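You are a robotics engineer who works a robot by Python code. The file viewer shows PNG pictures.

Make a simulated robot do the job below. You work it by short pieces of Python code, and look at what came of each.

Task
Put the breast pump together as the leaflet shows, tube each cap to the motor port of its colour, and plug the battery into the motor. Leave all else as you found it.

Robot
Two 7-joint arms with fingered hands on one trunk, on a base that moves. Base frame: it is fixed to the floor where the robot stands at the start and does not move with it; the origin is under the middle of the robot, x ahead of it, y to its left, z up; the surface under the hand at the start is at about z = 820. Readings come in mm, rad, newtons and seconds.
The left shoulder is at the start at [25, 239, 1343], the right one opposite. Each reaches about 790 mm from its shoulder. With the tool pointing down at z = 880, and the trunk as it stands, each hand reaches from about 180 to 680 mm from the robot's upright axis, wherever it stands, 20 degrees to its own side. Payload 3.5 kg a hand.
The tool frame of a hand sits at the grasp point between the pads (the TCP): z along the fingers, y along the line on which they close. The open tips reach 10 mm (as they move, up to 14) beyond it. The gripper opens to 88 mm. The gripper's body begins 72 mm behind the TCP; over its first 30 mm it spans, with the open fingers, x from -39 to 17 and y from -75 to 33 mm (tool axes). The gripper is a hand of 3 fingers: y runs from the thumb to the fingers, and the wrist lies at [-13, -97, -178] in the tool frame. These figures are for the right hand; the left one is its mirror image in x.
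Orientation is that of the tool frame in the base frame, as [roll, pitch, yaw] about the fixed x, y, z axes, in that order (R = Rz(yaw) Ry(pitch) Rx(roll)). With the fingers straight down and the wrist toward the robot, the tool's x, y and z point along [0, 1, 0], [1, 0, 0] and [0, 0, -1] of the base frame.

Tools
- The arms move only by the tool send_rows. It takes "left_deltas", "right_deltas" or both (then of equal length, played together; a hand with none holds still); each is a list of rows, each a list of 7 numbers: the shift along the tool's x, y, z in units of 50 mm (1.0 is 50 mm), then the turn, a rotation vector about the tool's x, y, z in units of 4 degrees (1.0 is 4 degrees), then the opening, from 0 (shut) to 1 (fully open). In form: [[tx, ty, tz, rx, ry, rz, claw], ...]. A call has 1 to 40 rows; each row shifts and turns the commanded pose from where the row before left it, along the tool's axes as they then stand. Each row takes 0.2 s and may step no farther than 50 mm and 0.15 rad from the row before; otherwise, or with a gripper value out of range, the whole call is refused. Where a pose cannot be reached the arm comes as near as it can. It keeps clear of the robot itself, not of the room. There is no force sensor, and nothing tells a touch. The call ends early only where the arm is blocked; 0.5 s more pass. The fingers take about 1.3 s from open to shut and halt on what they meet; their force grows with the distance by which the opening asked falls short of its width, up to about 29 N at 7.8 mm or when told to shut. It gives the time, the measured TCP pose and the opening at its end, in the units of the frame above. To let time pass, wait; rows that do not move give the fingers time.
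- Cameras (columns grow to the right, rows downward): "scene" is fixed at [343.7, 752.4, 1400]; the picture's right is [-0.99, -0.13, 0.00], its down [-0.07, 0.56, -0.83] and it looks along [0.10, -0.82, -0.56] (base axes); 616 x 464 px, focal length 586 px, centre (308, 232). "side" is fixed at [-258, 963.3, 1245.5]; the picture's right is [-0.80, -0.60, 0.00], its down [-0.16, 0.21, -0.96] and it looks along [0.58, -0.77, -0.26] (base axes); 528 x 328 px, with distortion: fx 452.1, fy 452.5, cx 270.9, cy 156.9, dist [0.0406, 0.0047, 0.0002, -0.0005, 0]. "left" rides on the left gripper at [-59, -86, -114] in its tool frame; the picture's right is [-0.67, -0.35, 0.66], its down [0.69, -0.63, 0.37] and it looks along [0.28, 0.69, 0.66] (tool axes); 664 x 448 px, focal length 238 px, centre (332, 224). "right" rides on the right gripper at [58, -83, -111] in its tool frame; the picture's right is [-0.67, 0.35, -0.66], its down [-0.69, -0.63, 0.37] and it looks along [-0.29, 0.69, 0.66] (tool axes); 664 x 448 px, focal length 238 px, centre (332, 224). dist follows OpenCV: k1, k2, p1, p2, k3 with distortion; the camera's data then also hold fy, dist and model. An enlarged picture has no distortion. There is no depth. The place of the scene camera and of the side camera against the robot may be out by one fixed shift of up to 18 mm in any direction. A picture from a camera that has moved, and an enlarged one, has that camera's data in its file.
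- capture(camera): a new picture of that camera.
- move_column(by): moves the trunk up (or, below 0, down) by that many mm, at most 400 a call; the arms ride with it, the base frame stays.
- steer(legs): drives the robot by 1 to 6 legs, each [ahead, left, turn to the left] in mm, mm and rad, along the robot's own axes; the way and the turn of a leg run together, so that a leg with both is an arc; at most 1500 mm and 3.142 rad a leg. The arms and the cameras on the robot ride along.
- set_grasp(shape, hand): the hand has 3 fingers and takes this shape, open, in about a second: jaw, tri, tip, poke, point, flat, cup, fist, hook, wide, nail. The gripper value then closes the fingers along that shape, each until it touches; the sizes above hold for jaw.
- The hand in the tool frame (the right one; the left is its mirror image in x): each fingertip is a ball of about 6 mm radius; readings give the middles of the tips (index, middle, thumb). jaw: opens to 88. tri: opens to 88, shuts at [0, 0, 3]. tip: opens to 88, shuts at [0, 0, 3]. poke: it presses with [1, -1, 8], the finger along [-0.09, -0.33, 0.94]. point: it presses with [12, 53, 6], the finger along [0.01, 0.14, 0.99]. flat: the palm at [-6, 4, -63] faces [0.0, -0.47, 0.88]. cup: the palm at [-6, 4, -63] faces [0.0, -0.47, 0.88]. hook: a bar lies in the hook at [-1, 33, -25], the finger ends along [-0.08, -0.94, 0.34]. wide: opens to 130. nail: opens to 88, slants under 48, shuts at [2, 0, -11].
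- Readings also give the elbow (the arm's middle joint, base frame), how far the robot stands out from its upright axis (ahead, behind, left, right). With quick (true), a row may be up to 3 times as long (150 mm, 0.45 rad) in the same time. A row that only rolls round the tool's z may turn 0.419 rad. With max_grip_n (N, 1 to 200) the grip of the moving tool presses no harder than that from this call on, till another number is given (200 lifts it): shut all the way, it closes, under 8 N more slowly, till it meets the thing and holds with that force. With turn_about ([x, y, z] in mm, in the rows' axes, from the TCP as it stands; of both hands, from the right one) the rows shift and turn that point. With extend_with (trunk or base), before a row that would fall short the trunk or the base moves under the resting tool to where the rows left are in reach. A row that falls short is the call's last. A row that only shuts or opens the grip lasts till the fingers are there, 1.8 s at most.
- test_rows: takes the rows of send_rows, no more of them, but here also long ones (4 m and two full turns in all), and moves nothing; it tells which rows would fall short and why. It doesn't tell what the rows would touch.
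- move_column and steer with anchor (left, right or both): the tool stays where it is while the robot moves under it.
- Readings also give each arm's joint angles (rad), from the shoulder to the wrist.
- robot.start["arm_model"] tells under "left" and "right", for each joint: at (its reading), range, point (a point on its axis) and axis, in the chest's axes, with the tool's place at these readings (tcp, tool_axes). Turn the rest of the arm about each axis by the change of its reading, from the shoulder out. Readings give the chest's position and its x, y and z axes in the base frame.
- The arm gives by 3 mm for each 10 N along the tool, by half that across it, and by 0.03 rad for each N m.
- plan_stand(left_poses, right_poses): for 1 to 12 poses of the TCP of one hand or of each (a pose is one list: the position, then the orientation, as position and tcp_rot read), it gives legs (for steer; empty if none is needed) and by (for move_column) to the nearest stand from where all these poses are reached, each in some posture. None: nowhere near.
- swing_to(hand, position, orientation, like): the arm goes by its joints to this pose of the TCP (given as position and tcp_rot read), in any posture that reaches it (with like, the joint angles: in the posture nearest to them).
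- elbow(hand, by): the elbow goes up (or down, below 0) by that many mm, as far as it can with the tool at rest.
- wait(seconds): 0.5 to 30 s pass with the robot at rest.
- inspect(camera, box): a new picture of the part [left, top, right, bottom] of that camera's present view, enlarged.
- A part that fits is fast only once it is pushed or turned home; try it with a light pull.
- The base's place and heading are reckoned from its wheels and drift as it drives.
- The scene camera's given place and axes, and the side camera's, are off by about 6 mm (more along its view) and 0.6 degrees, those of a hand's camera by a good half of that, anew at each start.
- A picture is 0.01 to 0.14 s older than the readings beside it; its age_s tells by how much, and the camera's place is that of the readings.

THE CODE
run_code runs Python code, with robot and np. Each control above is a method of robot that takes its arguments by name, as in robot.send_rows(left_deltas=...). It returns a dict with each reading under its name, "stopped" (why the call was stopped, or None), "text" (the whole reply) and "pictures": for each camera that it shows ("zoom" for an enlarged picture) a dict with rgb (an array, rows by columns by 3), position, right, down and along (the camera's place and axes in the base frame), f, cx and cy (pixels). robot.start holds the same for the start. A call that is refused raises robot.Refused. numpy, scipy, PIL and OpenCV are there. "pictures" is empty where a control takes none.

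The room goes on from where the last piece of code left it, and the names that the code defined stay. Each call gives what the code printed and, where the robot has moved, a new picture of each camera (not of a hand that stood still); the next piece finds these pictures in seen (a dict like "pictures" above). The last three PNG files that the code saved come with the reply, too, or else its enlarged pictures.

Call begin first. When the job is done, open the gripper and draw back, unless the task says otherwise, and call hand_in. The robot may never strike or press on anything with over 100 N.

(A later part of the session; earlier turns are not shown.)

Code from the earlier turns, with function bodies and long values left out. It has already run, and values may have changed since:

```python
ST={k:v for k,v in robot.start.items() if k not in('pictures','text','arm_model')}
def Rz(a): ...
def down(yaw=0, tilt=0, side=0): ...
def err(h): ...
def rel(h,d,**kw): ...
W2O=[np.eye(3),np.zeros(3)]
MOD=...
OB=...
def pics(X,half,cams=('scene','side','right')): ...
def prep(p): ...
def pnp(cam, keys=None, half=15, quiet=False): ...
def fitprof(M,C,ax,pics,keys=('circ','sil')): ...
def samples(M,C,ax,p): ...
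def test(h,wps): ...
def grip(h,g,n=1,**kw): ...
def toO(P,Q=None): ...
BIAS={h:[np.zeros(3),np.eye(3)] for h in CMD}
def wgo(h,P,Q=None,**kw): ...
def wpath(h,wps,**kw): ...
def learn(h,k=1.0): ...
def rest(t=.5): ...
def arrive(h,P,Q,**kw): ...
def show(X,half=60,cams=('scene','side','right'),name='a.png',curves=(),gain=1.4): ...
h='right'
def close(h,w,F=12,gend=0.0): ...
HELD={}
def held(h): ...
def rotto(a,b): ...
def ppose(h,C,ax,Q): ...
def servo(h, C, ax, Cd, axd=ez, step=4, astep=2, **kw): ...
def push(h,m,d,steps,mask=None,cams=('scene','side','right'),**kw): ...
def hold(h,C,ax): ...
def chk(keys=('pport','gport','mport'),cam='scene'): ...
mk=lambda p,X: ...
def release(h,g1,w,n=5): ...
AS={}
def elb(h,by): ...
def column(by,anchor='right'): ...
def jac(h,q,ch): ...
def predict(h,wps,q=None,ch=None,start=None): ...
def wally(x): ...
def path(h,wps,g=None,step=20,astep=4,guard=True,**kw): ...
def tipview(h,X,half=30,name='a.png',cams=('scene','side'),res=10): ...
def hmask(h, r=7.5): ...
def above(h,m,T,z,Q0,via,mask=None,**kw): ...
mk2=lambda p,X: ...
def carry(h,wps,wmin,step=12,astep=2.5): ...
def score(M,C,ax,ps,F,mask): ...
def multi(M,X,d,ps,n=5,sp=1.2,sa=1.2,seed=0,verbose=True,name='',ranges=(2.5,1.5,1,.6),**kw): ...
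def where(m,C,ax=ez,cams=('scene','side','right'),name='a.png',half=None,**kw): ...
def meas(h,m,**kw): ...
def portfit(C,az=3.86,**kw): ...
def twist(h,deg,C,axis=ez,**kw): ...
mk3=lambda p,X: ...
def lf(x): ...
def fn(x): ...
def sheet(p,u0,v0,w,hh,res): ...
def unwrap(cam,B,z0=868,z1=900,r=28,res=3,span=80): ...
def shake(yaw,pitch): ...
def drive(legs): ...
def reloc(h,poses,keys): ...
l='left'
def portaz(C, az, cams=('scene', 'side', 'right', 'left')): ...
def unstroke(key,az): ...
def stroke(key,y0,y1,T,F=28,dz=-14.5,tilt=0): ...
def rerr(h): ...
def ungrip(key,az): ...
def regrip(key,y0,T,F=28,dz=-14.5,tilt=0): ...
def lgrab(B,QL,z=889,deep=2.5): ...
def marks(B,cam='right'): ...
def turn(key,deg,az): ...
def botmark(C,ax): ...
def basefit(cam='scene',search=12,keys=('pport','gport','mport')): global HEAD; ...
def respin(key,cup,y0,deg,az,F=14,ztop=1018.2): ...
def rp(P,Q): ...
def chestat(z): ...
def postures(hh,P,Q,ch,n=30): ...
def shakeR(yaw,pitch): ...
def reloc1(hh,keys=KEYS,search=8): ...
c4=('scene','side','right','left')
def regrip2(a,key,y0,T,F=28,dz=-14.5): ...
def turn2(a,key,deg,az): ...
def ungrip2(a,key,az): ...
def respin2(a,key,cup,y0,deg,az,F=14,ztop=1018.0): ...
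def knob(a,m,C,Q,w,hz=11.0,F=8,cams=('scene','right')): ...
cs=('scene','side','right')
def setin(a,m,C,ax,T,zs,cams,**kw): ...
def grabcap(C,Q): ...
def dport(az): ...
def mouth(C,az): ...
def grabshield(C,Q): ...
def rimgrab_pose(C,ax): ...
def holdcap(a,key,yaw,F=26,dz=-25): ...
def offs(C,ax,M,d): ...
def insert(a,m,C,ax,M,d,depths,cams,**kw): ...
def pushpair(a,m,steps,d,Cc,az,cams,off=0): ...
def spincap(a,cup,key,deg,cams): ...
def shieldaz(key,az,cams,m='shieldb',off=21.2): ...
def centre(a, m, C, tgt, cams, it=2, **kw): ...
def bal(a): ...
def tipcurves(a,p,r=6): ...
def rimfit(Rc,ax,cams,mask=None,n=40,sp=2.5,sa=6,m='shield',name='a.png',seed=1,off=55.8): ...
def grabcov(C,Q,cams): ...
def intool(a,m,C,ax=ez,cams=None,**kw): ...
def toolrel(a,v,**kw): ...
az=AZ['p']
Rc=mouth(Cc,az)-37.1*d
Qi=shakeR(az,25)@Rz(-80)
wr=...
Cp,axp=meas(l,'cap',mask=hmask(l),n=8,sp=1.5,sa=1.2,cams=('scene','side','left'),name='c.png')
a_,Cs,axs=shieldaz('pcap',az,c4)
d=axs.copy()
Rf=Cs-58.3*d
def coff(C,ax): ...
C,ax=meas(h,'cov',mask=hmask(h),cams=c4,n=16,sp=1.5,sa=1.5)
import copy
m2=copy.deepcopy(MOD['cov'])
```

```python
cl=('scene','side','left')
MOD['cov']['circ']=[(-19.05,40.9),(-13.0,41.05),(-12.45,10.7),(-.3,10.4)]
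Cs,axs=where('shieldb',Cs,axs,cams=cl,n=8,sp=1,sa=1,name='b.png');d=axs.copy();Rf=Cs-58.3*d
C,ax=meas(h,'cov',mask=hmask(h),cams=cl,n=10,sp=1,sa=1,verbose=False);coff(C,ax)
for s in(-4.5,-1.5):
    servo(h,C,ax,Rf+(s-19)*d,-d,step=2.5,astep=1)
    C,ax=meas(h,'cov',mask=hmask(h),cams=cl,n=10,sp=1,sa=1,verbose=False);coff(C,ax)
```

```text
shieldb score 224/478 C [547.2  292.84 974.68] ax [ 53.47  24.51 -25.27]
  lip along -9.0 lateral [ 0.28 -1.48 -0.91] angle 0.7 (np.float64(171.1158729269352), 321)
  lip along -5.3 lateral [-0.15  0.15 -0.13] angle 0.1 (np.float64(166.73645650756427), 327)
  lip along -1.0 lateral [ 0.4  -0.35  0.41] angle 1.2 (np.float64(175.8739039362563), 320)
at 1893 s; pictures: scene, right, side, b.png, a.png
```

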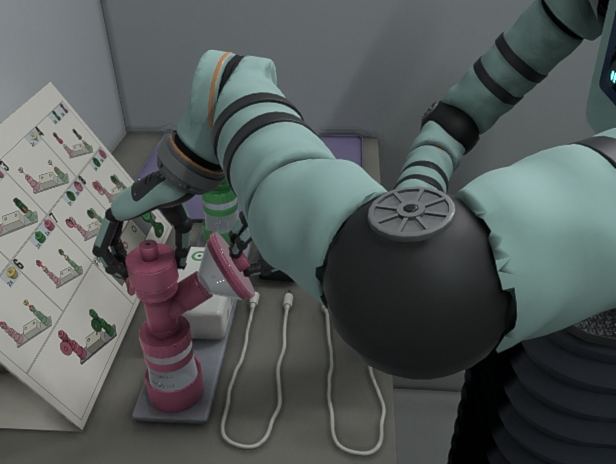

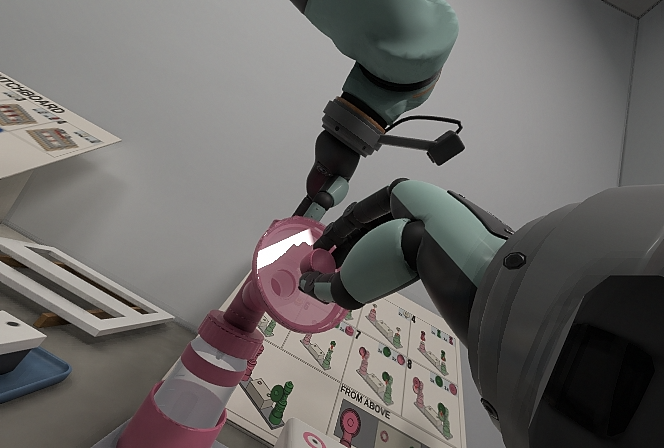

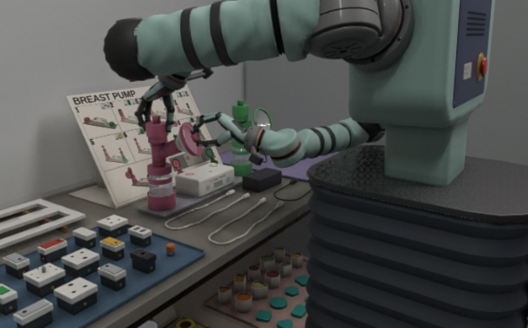

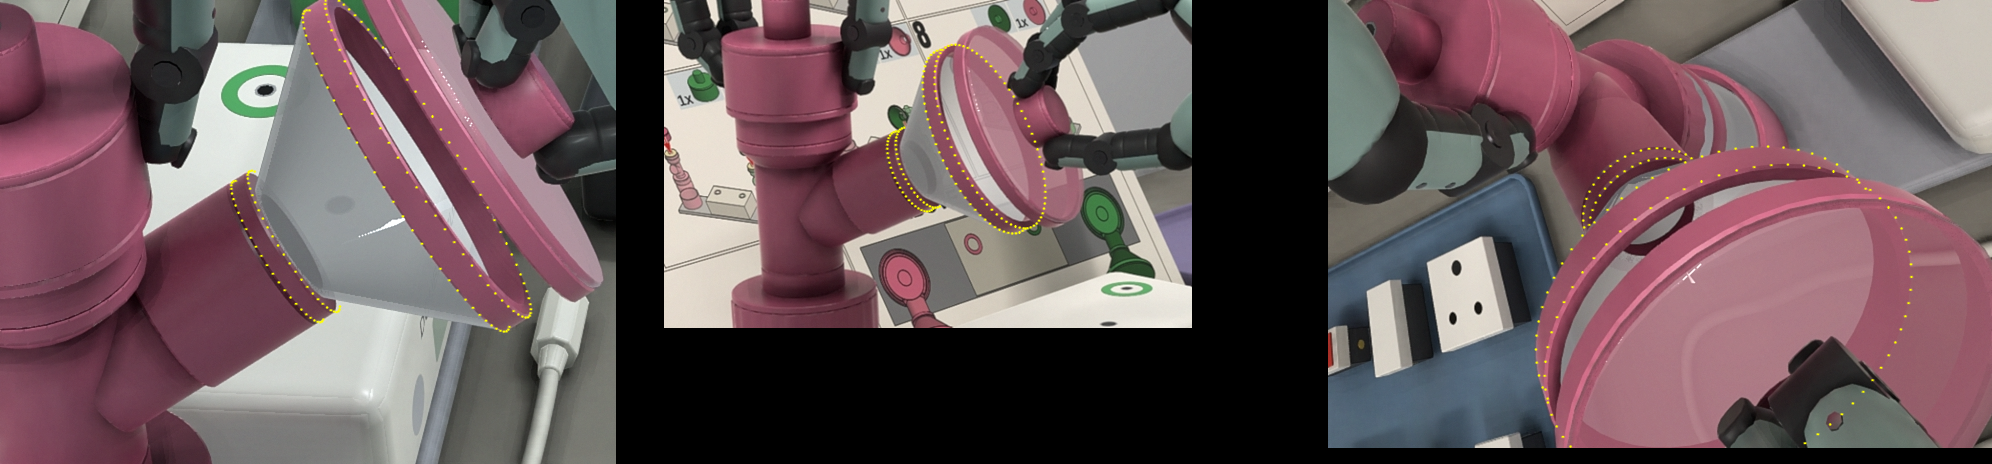

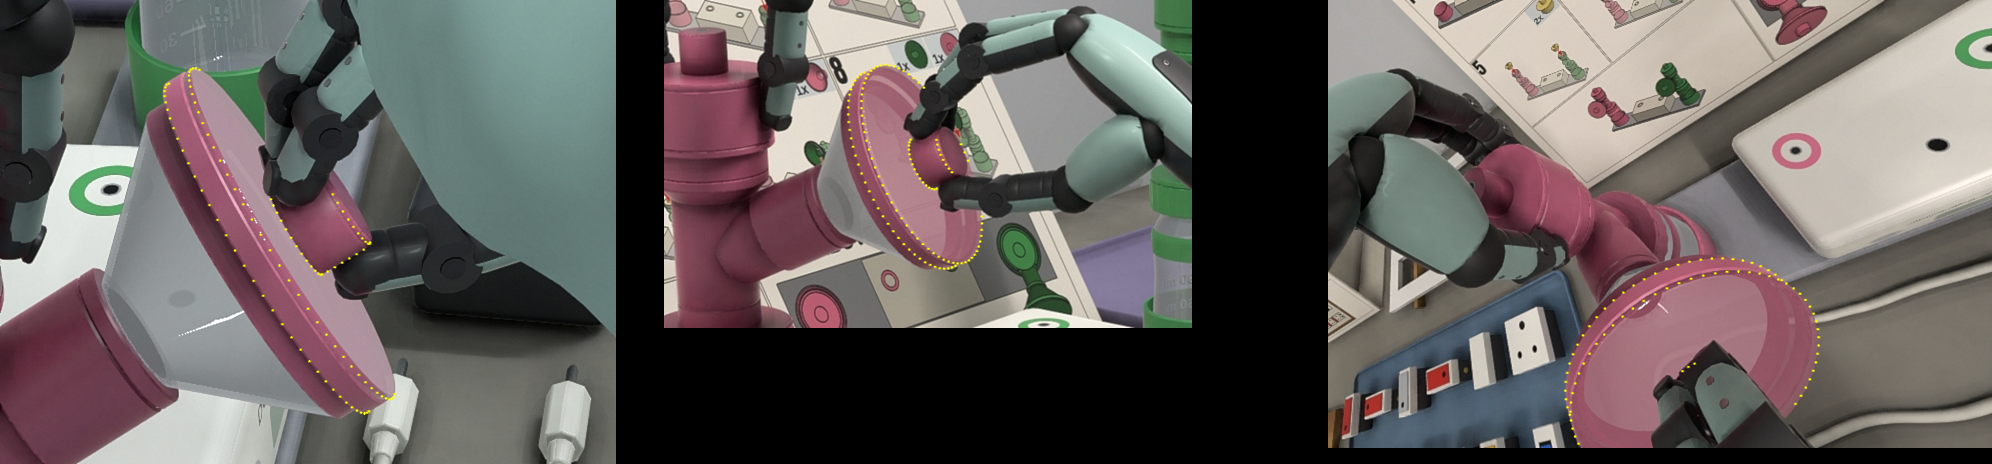

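```python
MOD['col']=dict(prof=MOD['shield']['prof'],circ=[(-53.1,38.3),(-22.1,16.8),(-26,16.8)],sil=[(-50,35.2,-29,17.3)])
Cq,aq=where('col',Cs,axs,cams=('scene','side'),n=6,sp=.6,sa=.6,name='b.png');fitprof(MOD['col'],Cs,axs,pics(Cs-30*axs,45,('scene','side')),keys=('sil',))
Cq0,aq0=where('col',Cs,axs,cams=('scene','side'),n=6,sp=.6,sa=.6,name='b.png')
def covstep(a,s,cams,lat=True):
    global Cq,aq,C,ax
    Rn=Rf+((Cq-55*aq)-(Cq0-55*aq0));v=(C-19*ax)-Rn;e=v-(v@d)*d
    rel(a,W2O[0].T@(d*s-(e if lat else 0)),step=1.2,quiet=True);rest()
    Cq,aq=where('col',Cq,aq,cams=('scene','side'),n=6,sp=.8,sa=.6,name='b.png',verbose=False);s1=multi.s
    C,ax=meas(a,'cov',mask=hmask(a),cams=cams,n=10,sp=1,sa=1,verbose=False)
    sh=(Cq-55*aq)-(Cq0-55*aq0);v=(C-19*ax)-(Rf+sh);al=v@d
    print('step',s,'depth %.1f'%al,'lat',v-al*d,'ang %.1f'%np.degrees(np.arccos(np.clip(-ax@aq,-1,1))),'rim shift',sh,'lag %.1f'%(-(err(a)[0]-BIAS[a][0])@d),'inhand',HELD[a][0],'sc %.0f %.0f'%(s1[0],multi.s[0]))
Cq,aq=Cq0,aq0;learn(h,.7)
covstep(h,2,cl);covstep(h,2,cl,False)
```

```text
col score 138/248 C [547.42 292.16 974.61] ax [ 53.59  24.43 -25.2 ]
   sil [-50.   35.2 -29.   17.3] -> [-50.    34.69 -29.    16.79] 54 28
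col score 113/192 C [547.39 292.22 974.53] ax [ 53.52  24.49 -25.22]
step 2 depth 1.0 lat [-0.1  -0.48 -0.66] ang 1.2 rim shift [ 0.09 -0.02 -0.  ] lag 1.5 inhand [ 0.25 -1.11 -0.14] sc 117 169
step 2 depth 2.3 lat [-0.2  -0.53 -0.89] ang 2.5 rim shift [ 0.57  0.79 -0.36] lag 0.8 inhand [ 0.07  0.13 -0.72] sc 108 177
at 1895 s; pictures: scene, right, side, b.png, a.png
```

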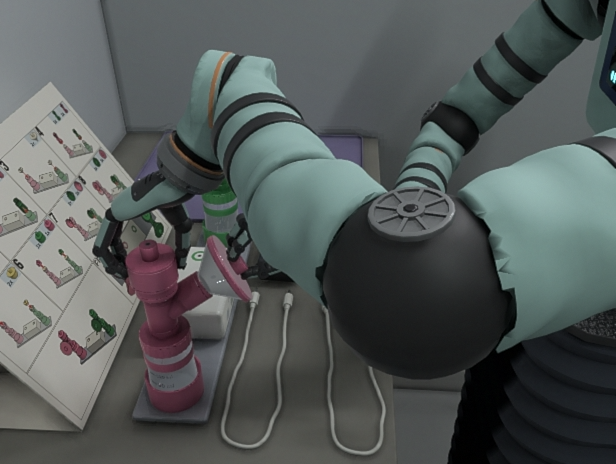

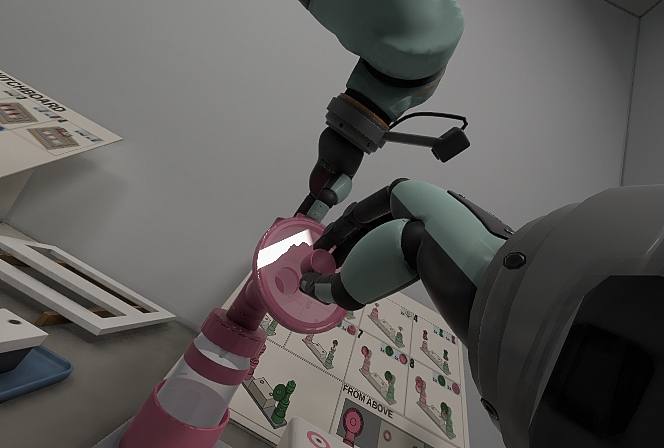

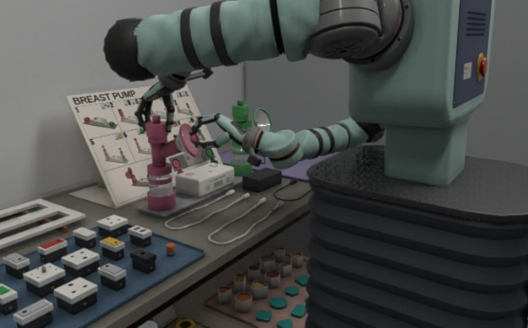

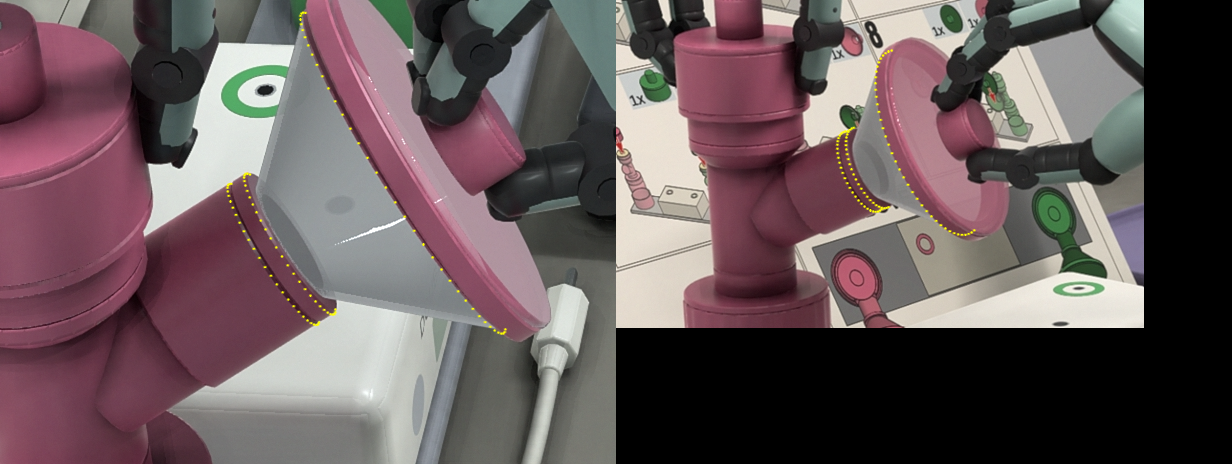

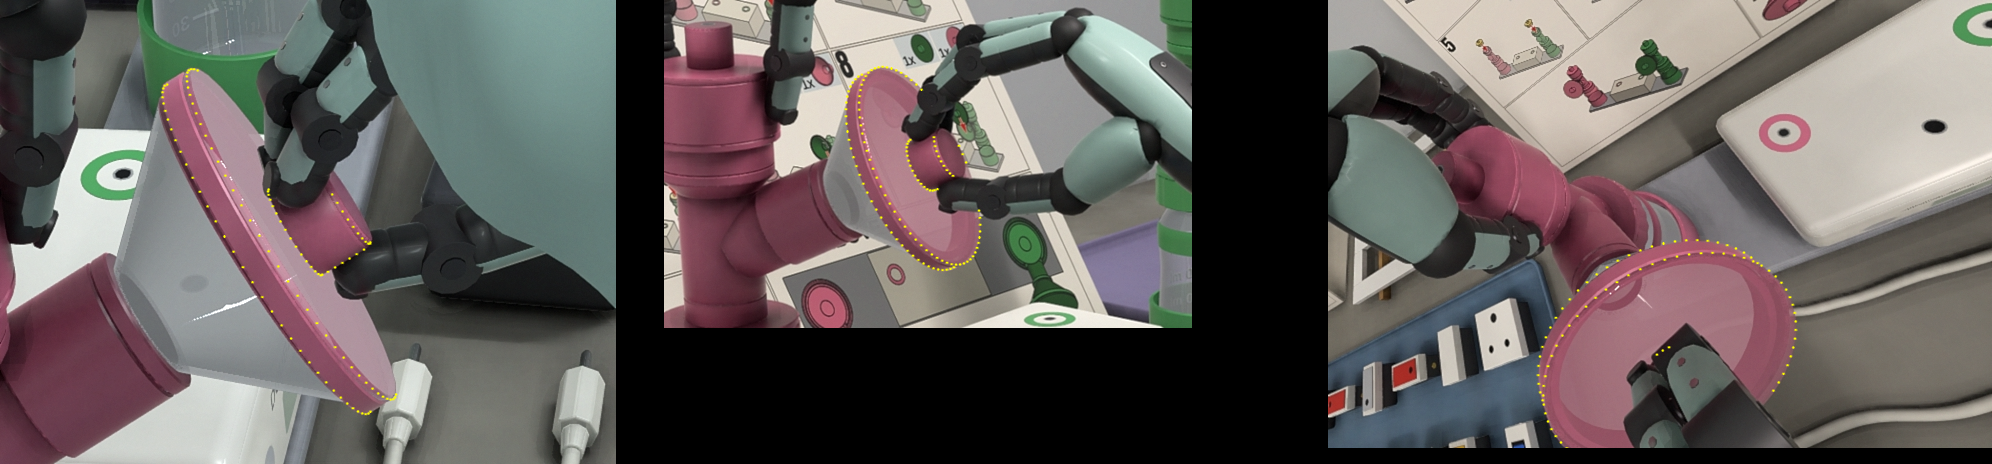

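```python
print(np.degrees(np.arcsin(ax)),np.degrees(np.arcsin(aq)))
covstep(h,1.5,cl,True);covstep(h,2,cl,False);print(np.degrees(np.arcsin(ax)),np.degrees(np.arcsin(aq)),ST['right_width'],ST['right_fingertips'])
```

```text
[-54.01 -23.63  25.45] [ 53.07  26.04 -24.22]
step 1.5 depth 3.0 lat [-0.06 -0.38 -0.49] ang 1.4 rim shift [ 0.44  0.97 -0.36] lag 1.4 inhand [-0.32 -0.32 -0.88] sc 101 166
step 2 depth 3.3 lat [ 0.3  -0.98 -0.39] ang 1.9 rim shift [ 0.8   1.94 -0.18] lag 1.3 inhand [ 0.05  0.72 -2.07] sc 100 154
[-53.66 -23.98  25.54] [ 53.39  25.62 -24.25] 17.4 [[4.2, 13.4, 3.1], [-10.1, 12.4, 2.2], [-0.4, -13.9, 1.8]]
at 1897 s; pictures: scene, side, b.png, a.png
```

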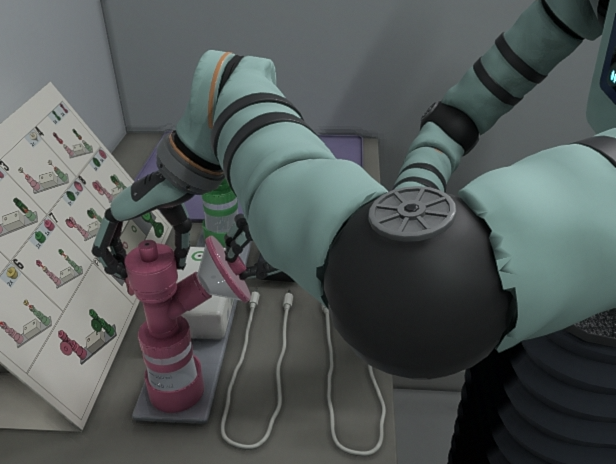

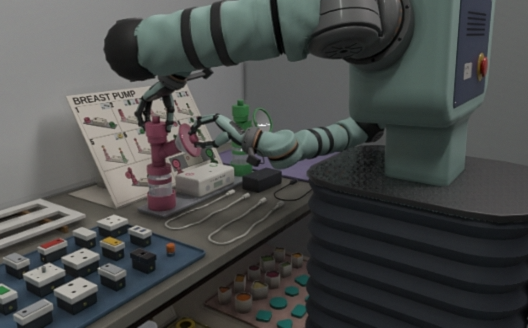

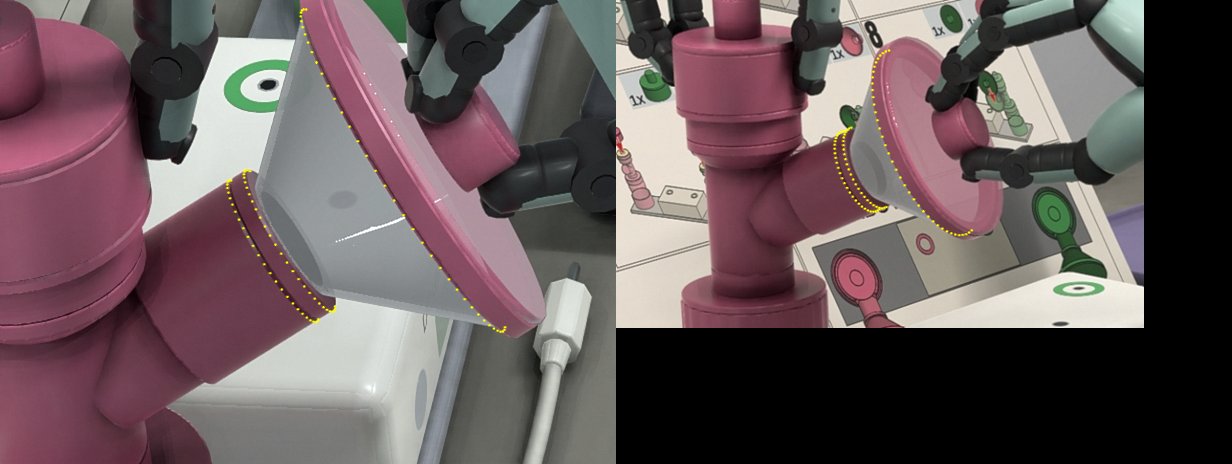

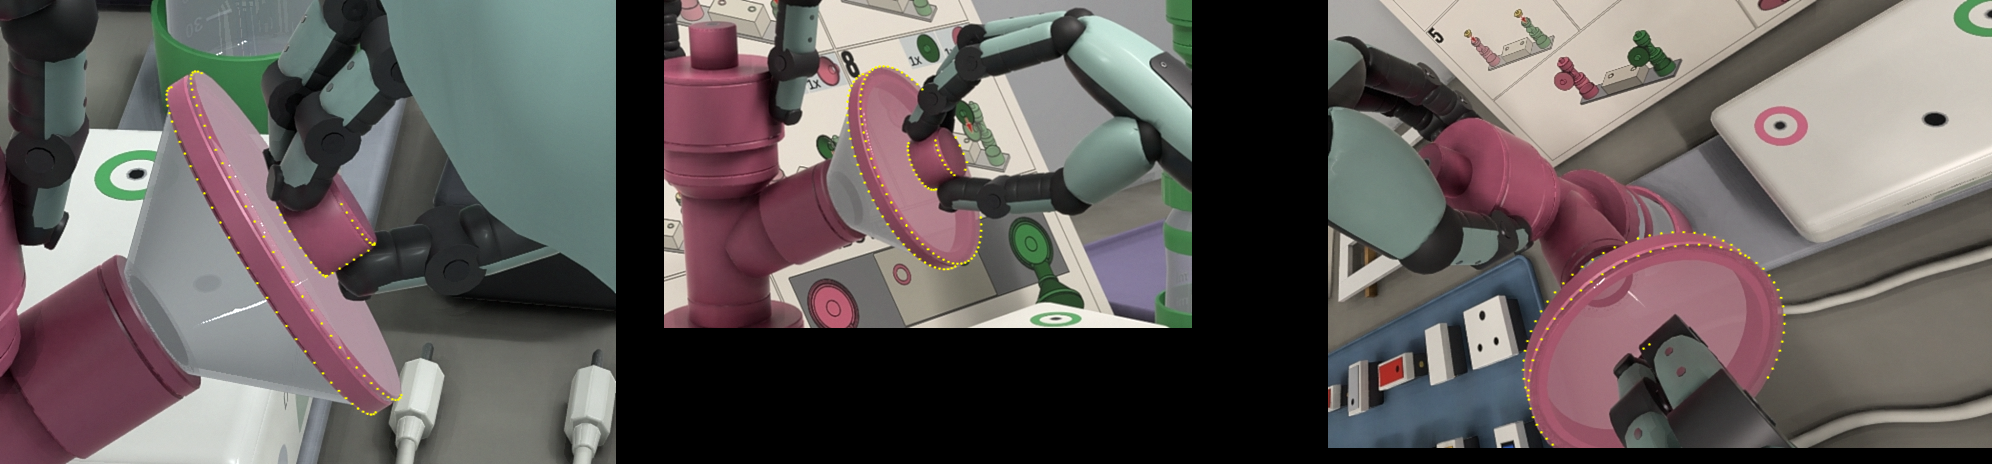

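```python
MOD['col']['circ']=[(-22.1,16.8),(-26,16.8)];MOD['col']['sil']=[(-48,33.0,-29,16.8)]
covstep(h,2,cl,False);covstep(h,2,cl,False);print(np.degrees(np.arcsin(ax)),np.degrees(np.arcsin(aq)),ST['right_width'],ST['right_fingertips'])
Cp,axp=meas(l,'cap',mask=hmask(l),n=8,sp=1.5,sa=1.2,cams=('scene','side','left'),name='c.png');print(Cp-AS['pcap'], 'knob top to cap',(Cp-C)@d,'rim to cap',(AS['pcap']-Rf)@d)
```

```text
step 2 depth 3.0 lat [ 0.14 -0.43 -0.15] ang 0.9 rim shift [ 1.13  1.86 -0.37] lag 3.1 inhand [ 0.2   0.89 -2.29] sc 72 168
step 2 depth 3.0 lat [ 0.06 -0.35 -0.23] ang 1.1 rim shift [ 1.69  1.81 -0.28] lag 5.0 inhand [-1.4  -0.28 -2.05] sc 72 172
[-53.73 -24.36  25.09] [ 53.43  25.33 -24.5 ] 17.4 [[4.2, 13.4, 3.1], [-10.4, 13.2, 2.2], [0.0, -12.9, 2.2]]
cap score 243/411 C [ 572.36  307.35 1052.53] ax [-0.24  0.49 89.45]
[1.03 0.89 0.04] knob top to cap 65.11590794657717 rim to cap 50.12554447805213
at 1900 s; pictures: scene, side, b.png, a.png, c.png
```

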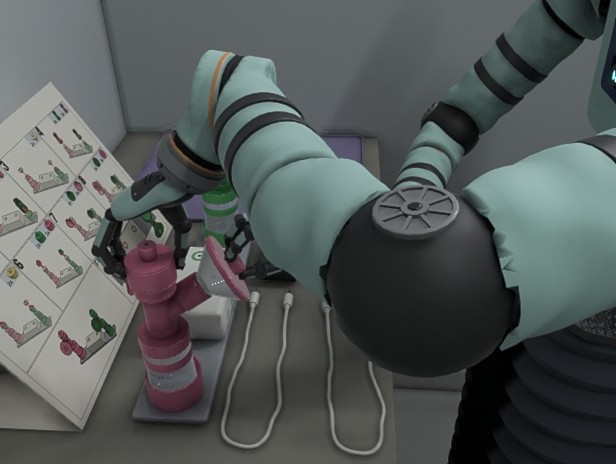

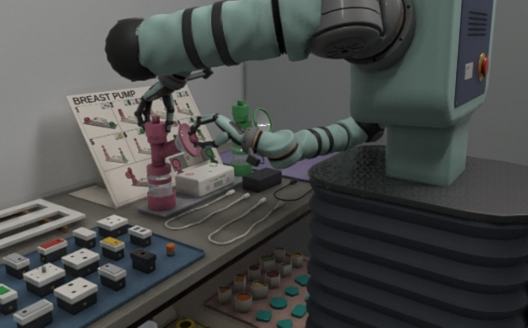

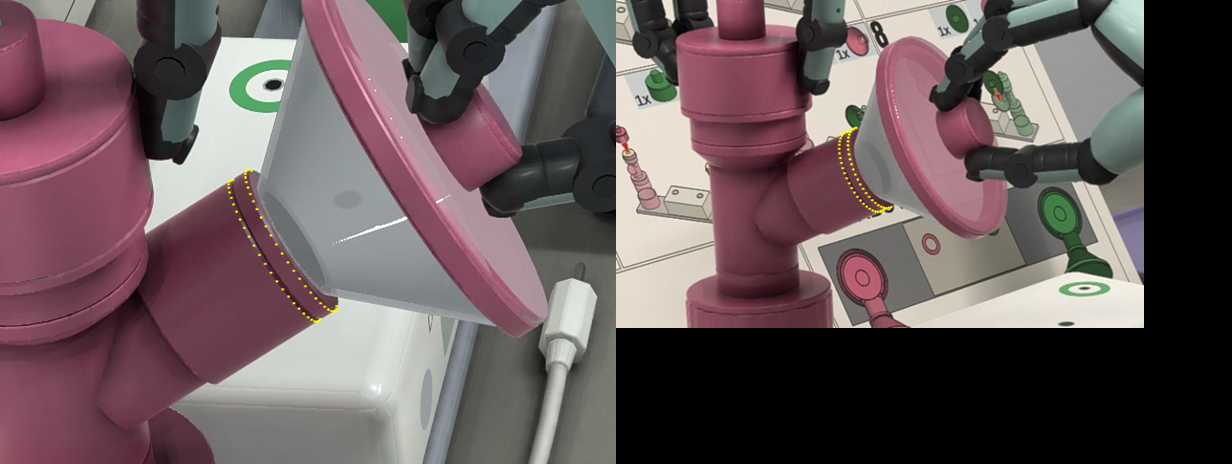

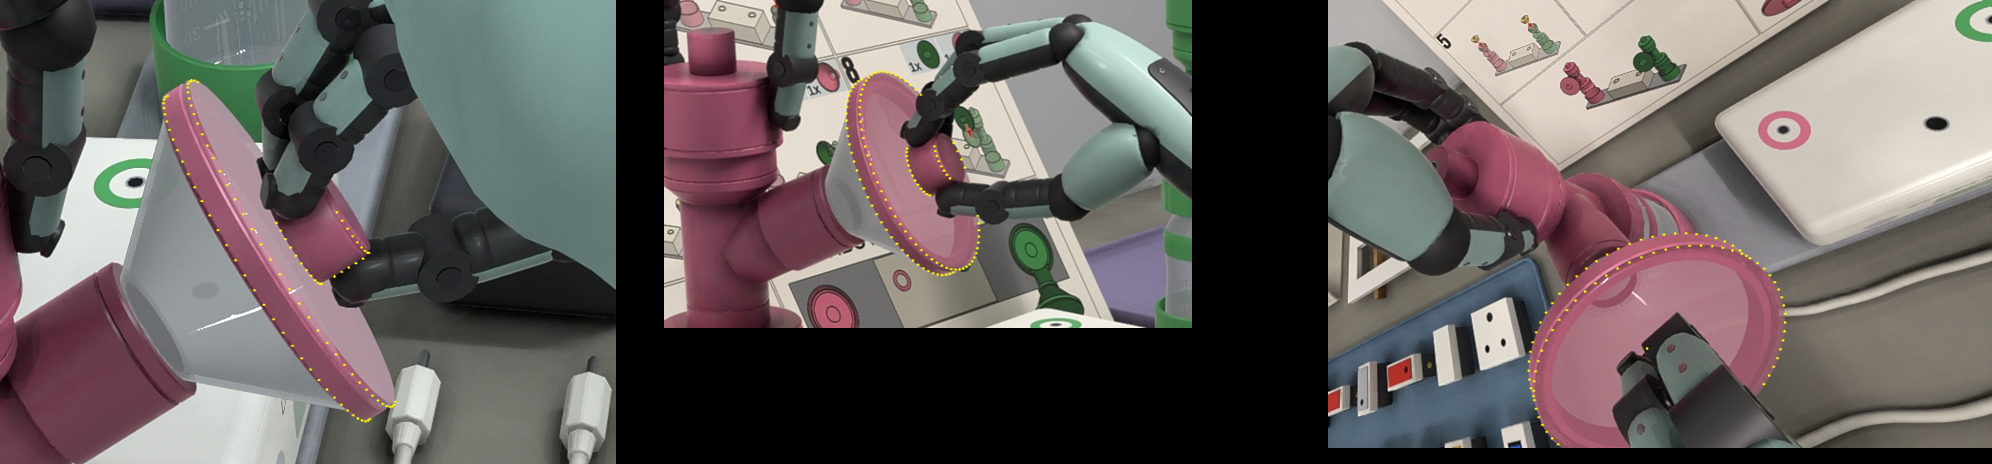

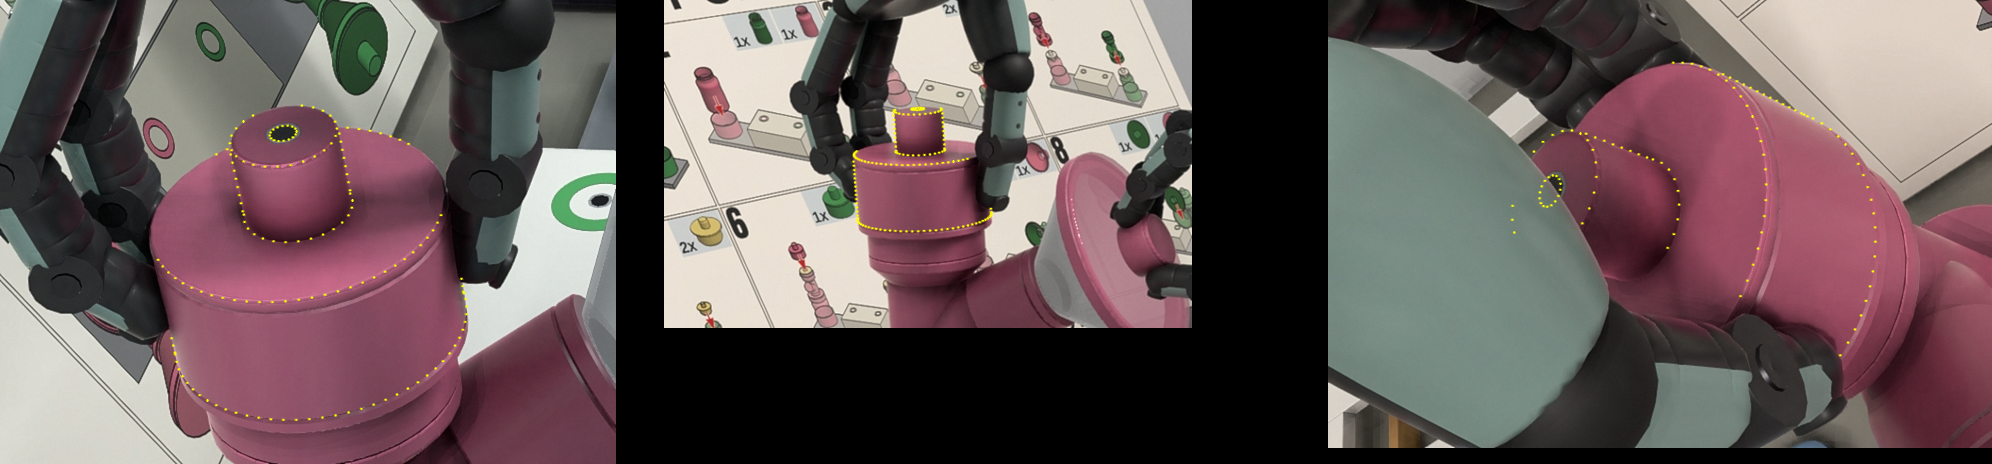

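```python
def covback(a,b,steps,cams,ref):
    global C,ax,Cp,axp
    for s in steps:
        rel(a,W2O[0].T@(d*s),step=1.2,quiet=True);rest()
        Cp,axp=meas(b,'cap',mask=hmask(b),n=5,sp=1,sa=.6,cams=cams,name='c.png',verbose=False)
        C,ax=meas(a,'cov',mask=hmask(a),cams=cams,n=10,sp=1,sa=1,verbose=False)
        print('step',s,'depth %.1f'%(19-((Cp-C)@d-ref)),'cap',Cp,'lag %.1f'%(-(err(a)[0]-BIAS[a][0])@d),'inhand',HELD[a][0],'ang %.1f'%np.degrees(np.arccos(np.clip(-ax@d,-1,1))))
ref=(AS['pcap']-Rf)@d
covback(h,l,[-4.5,-1.5,-1.5],cl,ref)
```

```text
step -4.5 depth 4.2 cap [ 571.98  306.9  1052.48] lag 0.5 inhand [-1.05  0.53 -2.41] ang 0.4
step -1.5 depth 4.1 cap [ 571.65  307.08 1052.58] lag 0.9 inhand [-0.42 -0.79 -0.72] ang 0.4
step -1.5 depth 3.8 cap [ 571.33  307.47 1052.69] lag 0.0 inhand [-0.16 -0.01 -0.51] ang 1.4
at 1904 s; pictures: scene, side, c.png, a.png
```

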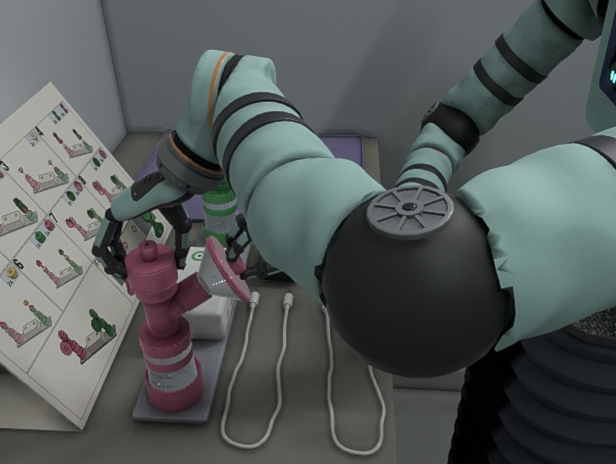

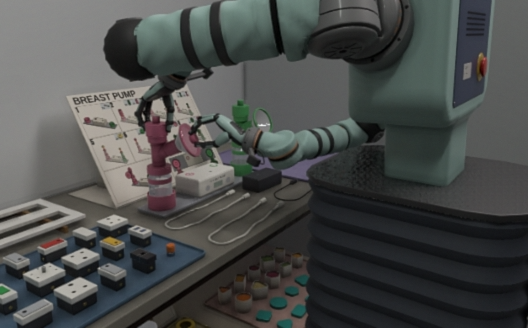

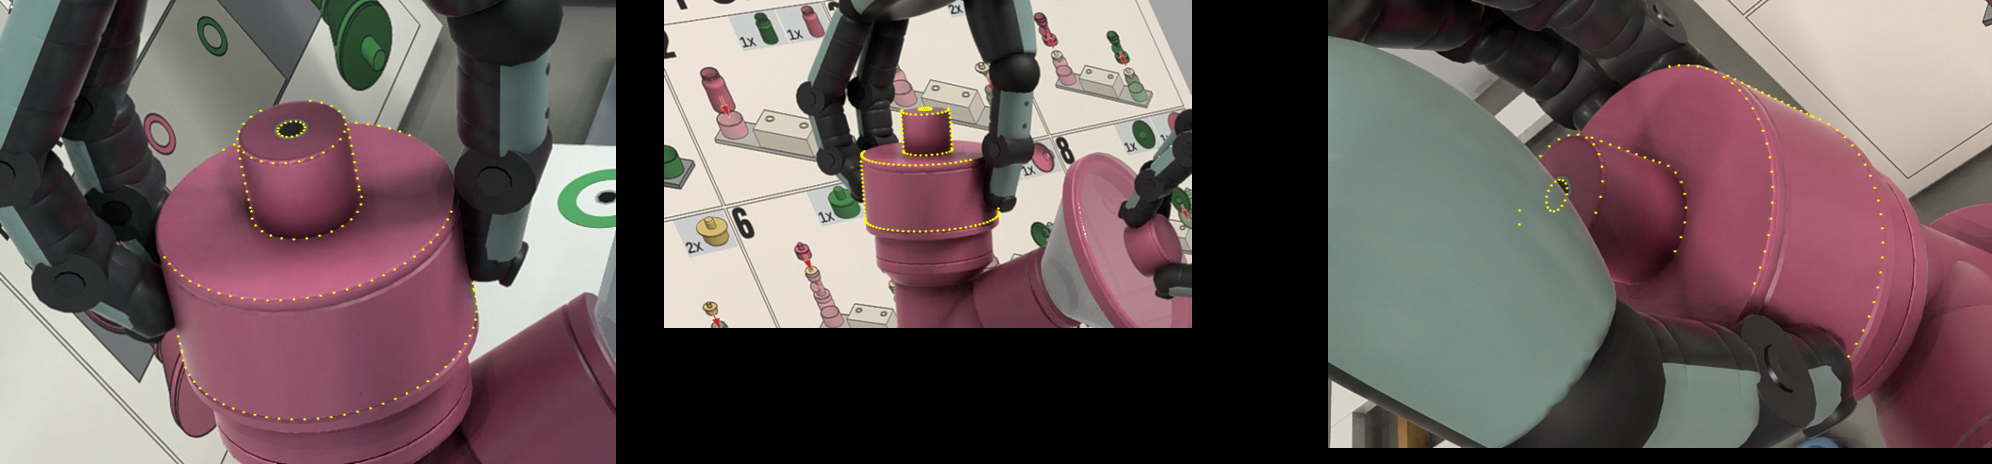

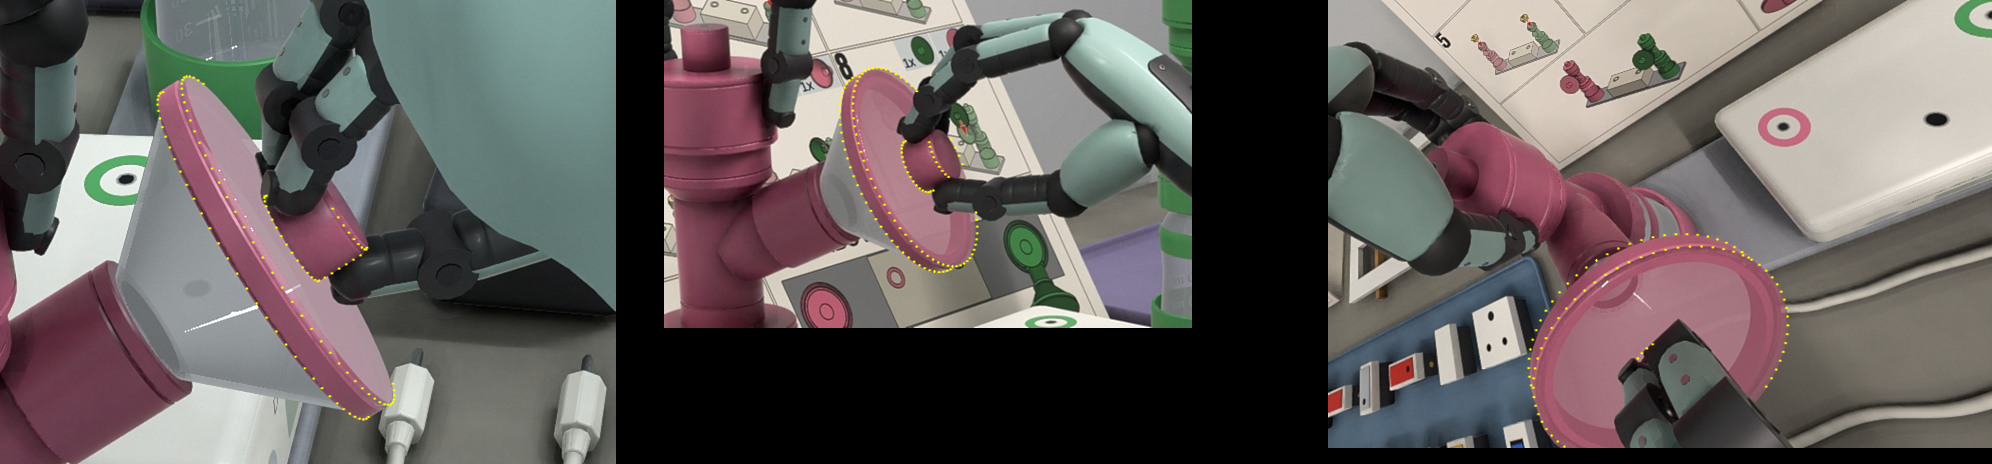

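```python
covback(h,l,[-1,-1],cl,ref)
```

```text
step -1 depth 3.7 cap [ 571.27  307.26 1052.63] lag -1.3 inhand [ 0.1   1.33 -0.99] ang 1.2
step -1 depth 3.2 cap [ 571.24  307.09 1052.68] lag -2.0 inhand [ 1.44 -0.37 -1.33] ang 1.4
at 1906 s; pictures: scene, side, c.png, a.png
```

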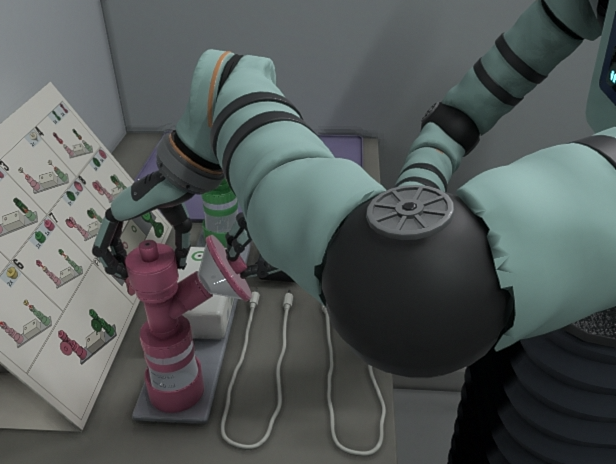

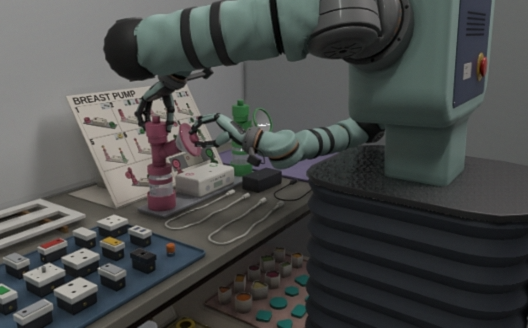

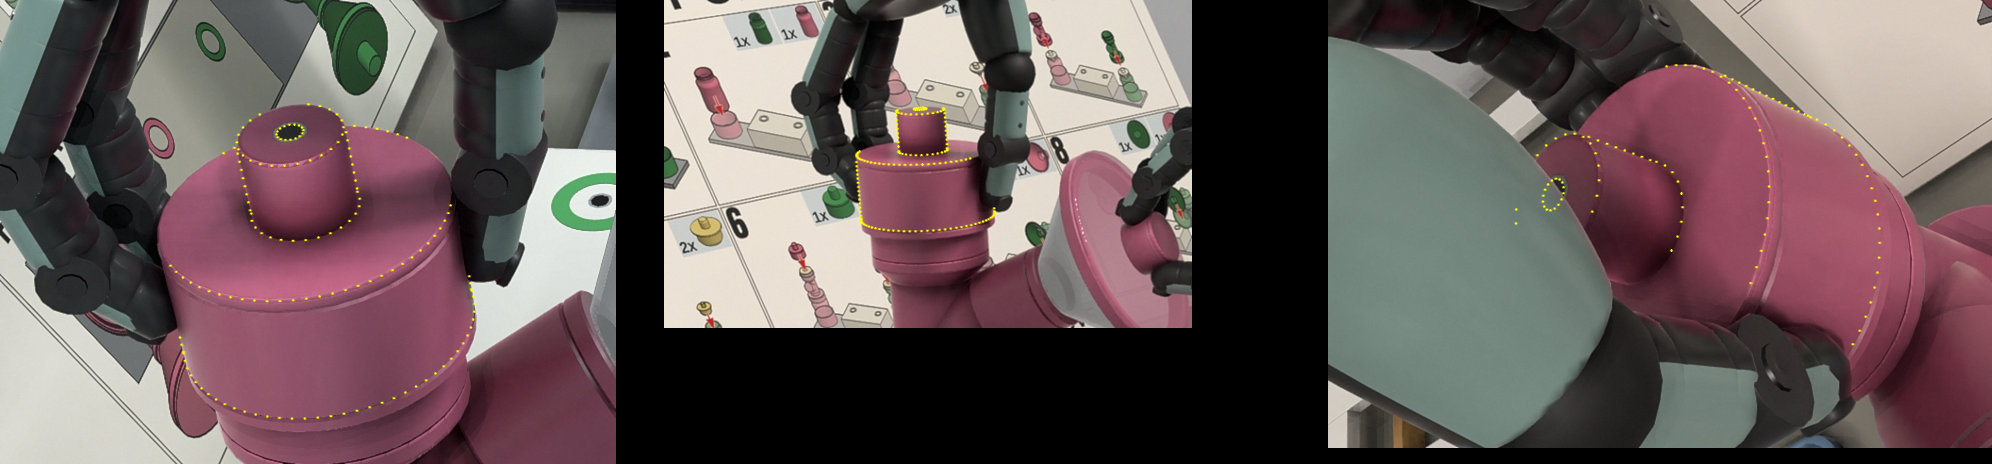

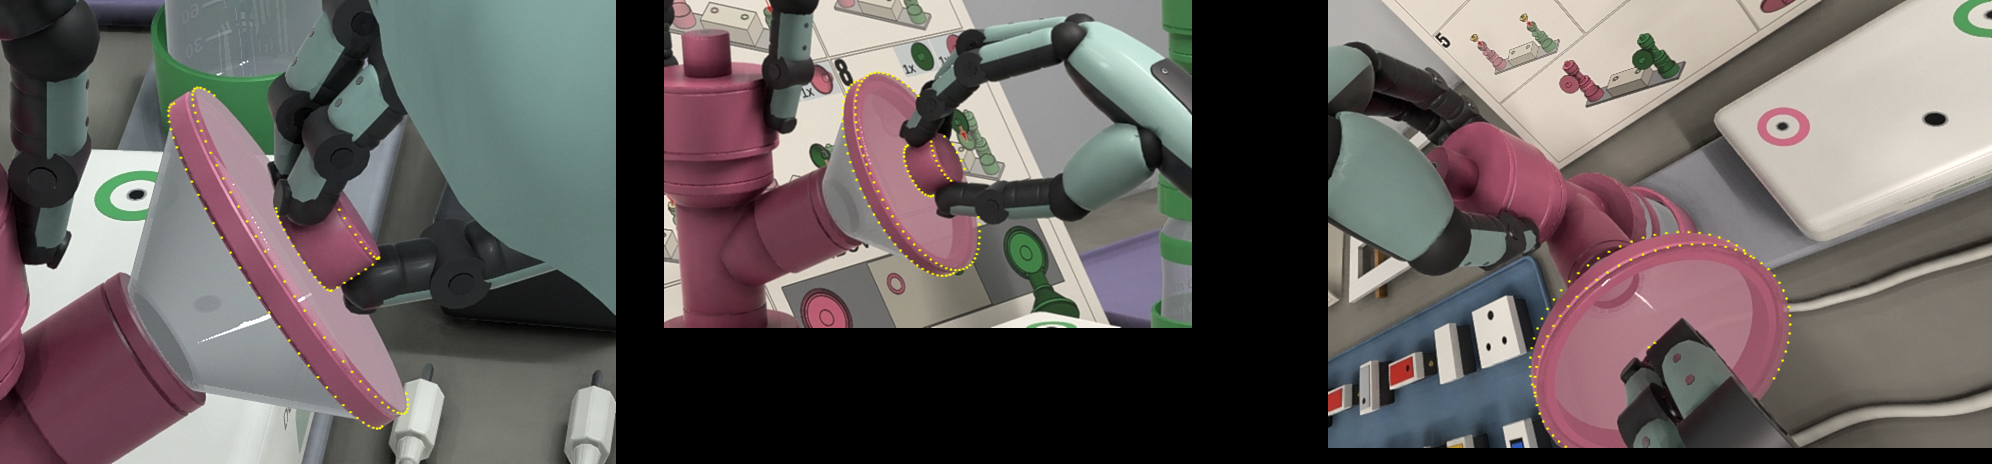

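```python
covback(h,l,[7.5,-4],cl,ref)
release(h,.42,21.4,5)
rel(h,W2O[0].T@d*-18,step=4,quiet=True);rel(h,W2O[0].T@np.array([-35,-55,25.]),step=10,quiet=True);rest(1)
Cp,axp=meas(l,'cap',mask=hmask(l),n=5,sp=1,sa=.6,cams=cl,name='c.png')
C,ax=where('cov',C,ax,cams=c4,n=10,sp=1,sa=1);print('depth %.1f'%(19-((Cp-C)@d-ref)),'ang %.1f'%np.degrees(np.arccos(np.clip(-ax@d,-1,1))))
```

```text
step 7.5 depth 4.0 cap [ 572.06  307.8  1052.57] lag 3.5 inhand [ 0.47  0.99 -1.52] ang 0.8
step -4 depth 4.2 cap [ 571.43  307.41 1052.65] lag 0.9 inhand [-0.69 -0.64 -0.77] ang 0.2
right open 33.9
cap score 245/408 C [ 571.34  306.57 1052.58] ax [-0.39  0.32 89.49]
cov score 328/603 C [ 488.2   263.02 1005.93] ax [-53.67 -24.45  25.08]
depth 4.2 ang 0.2
at 1917 s; pictures: scene, right, side, c.png, a.png
```

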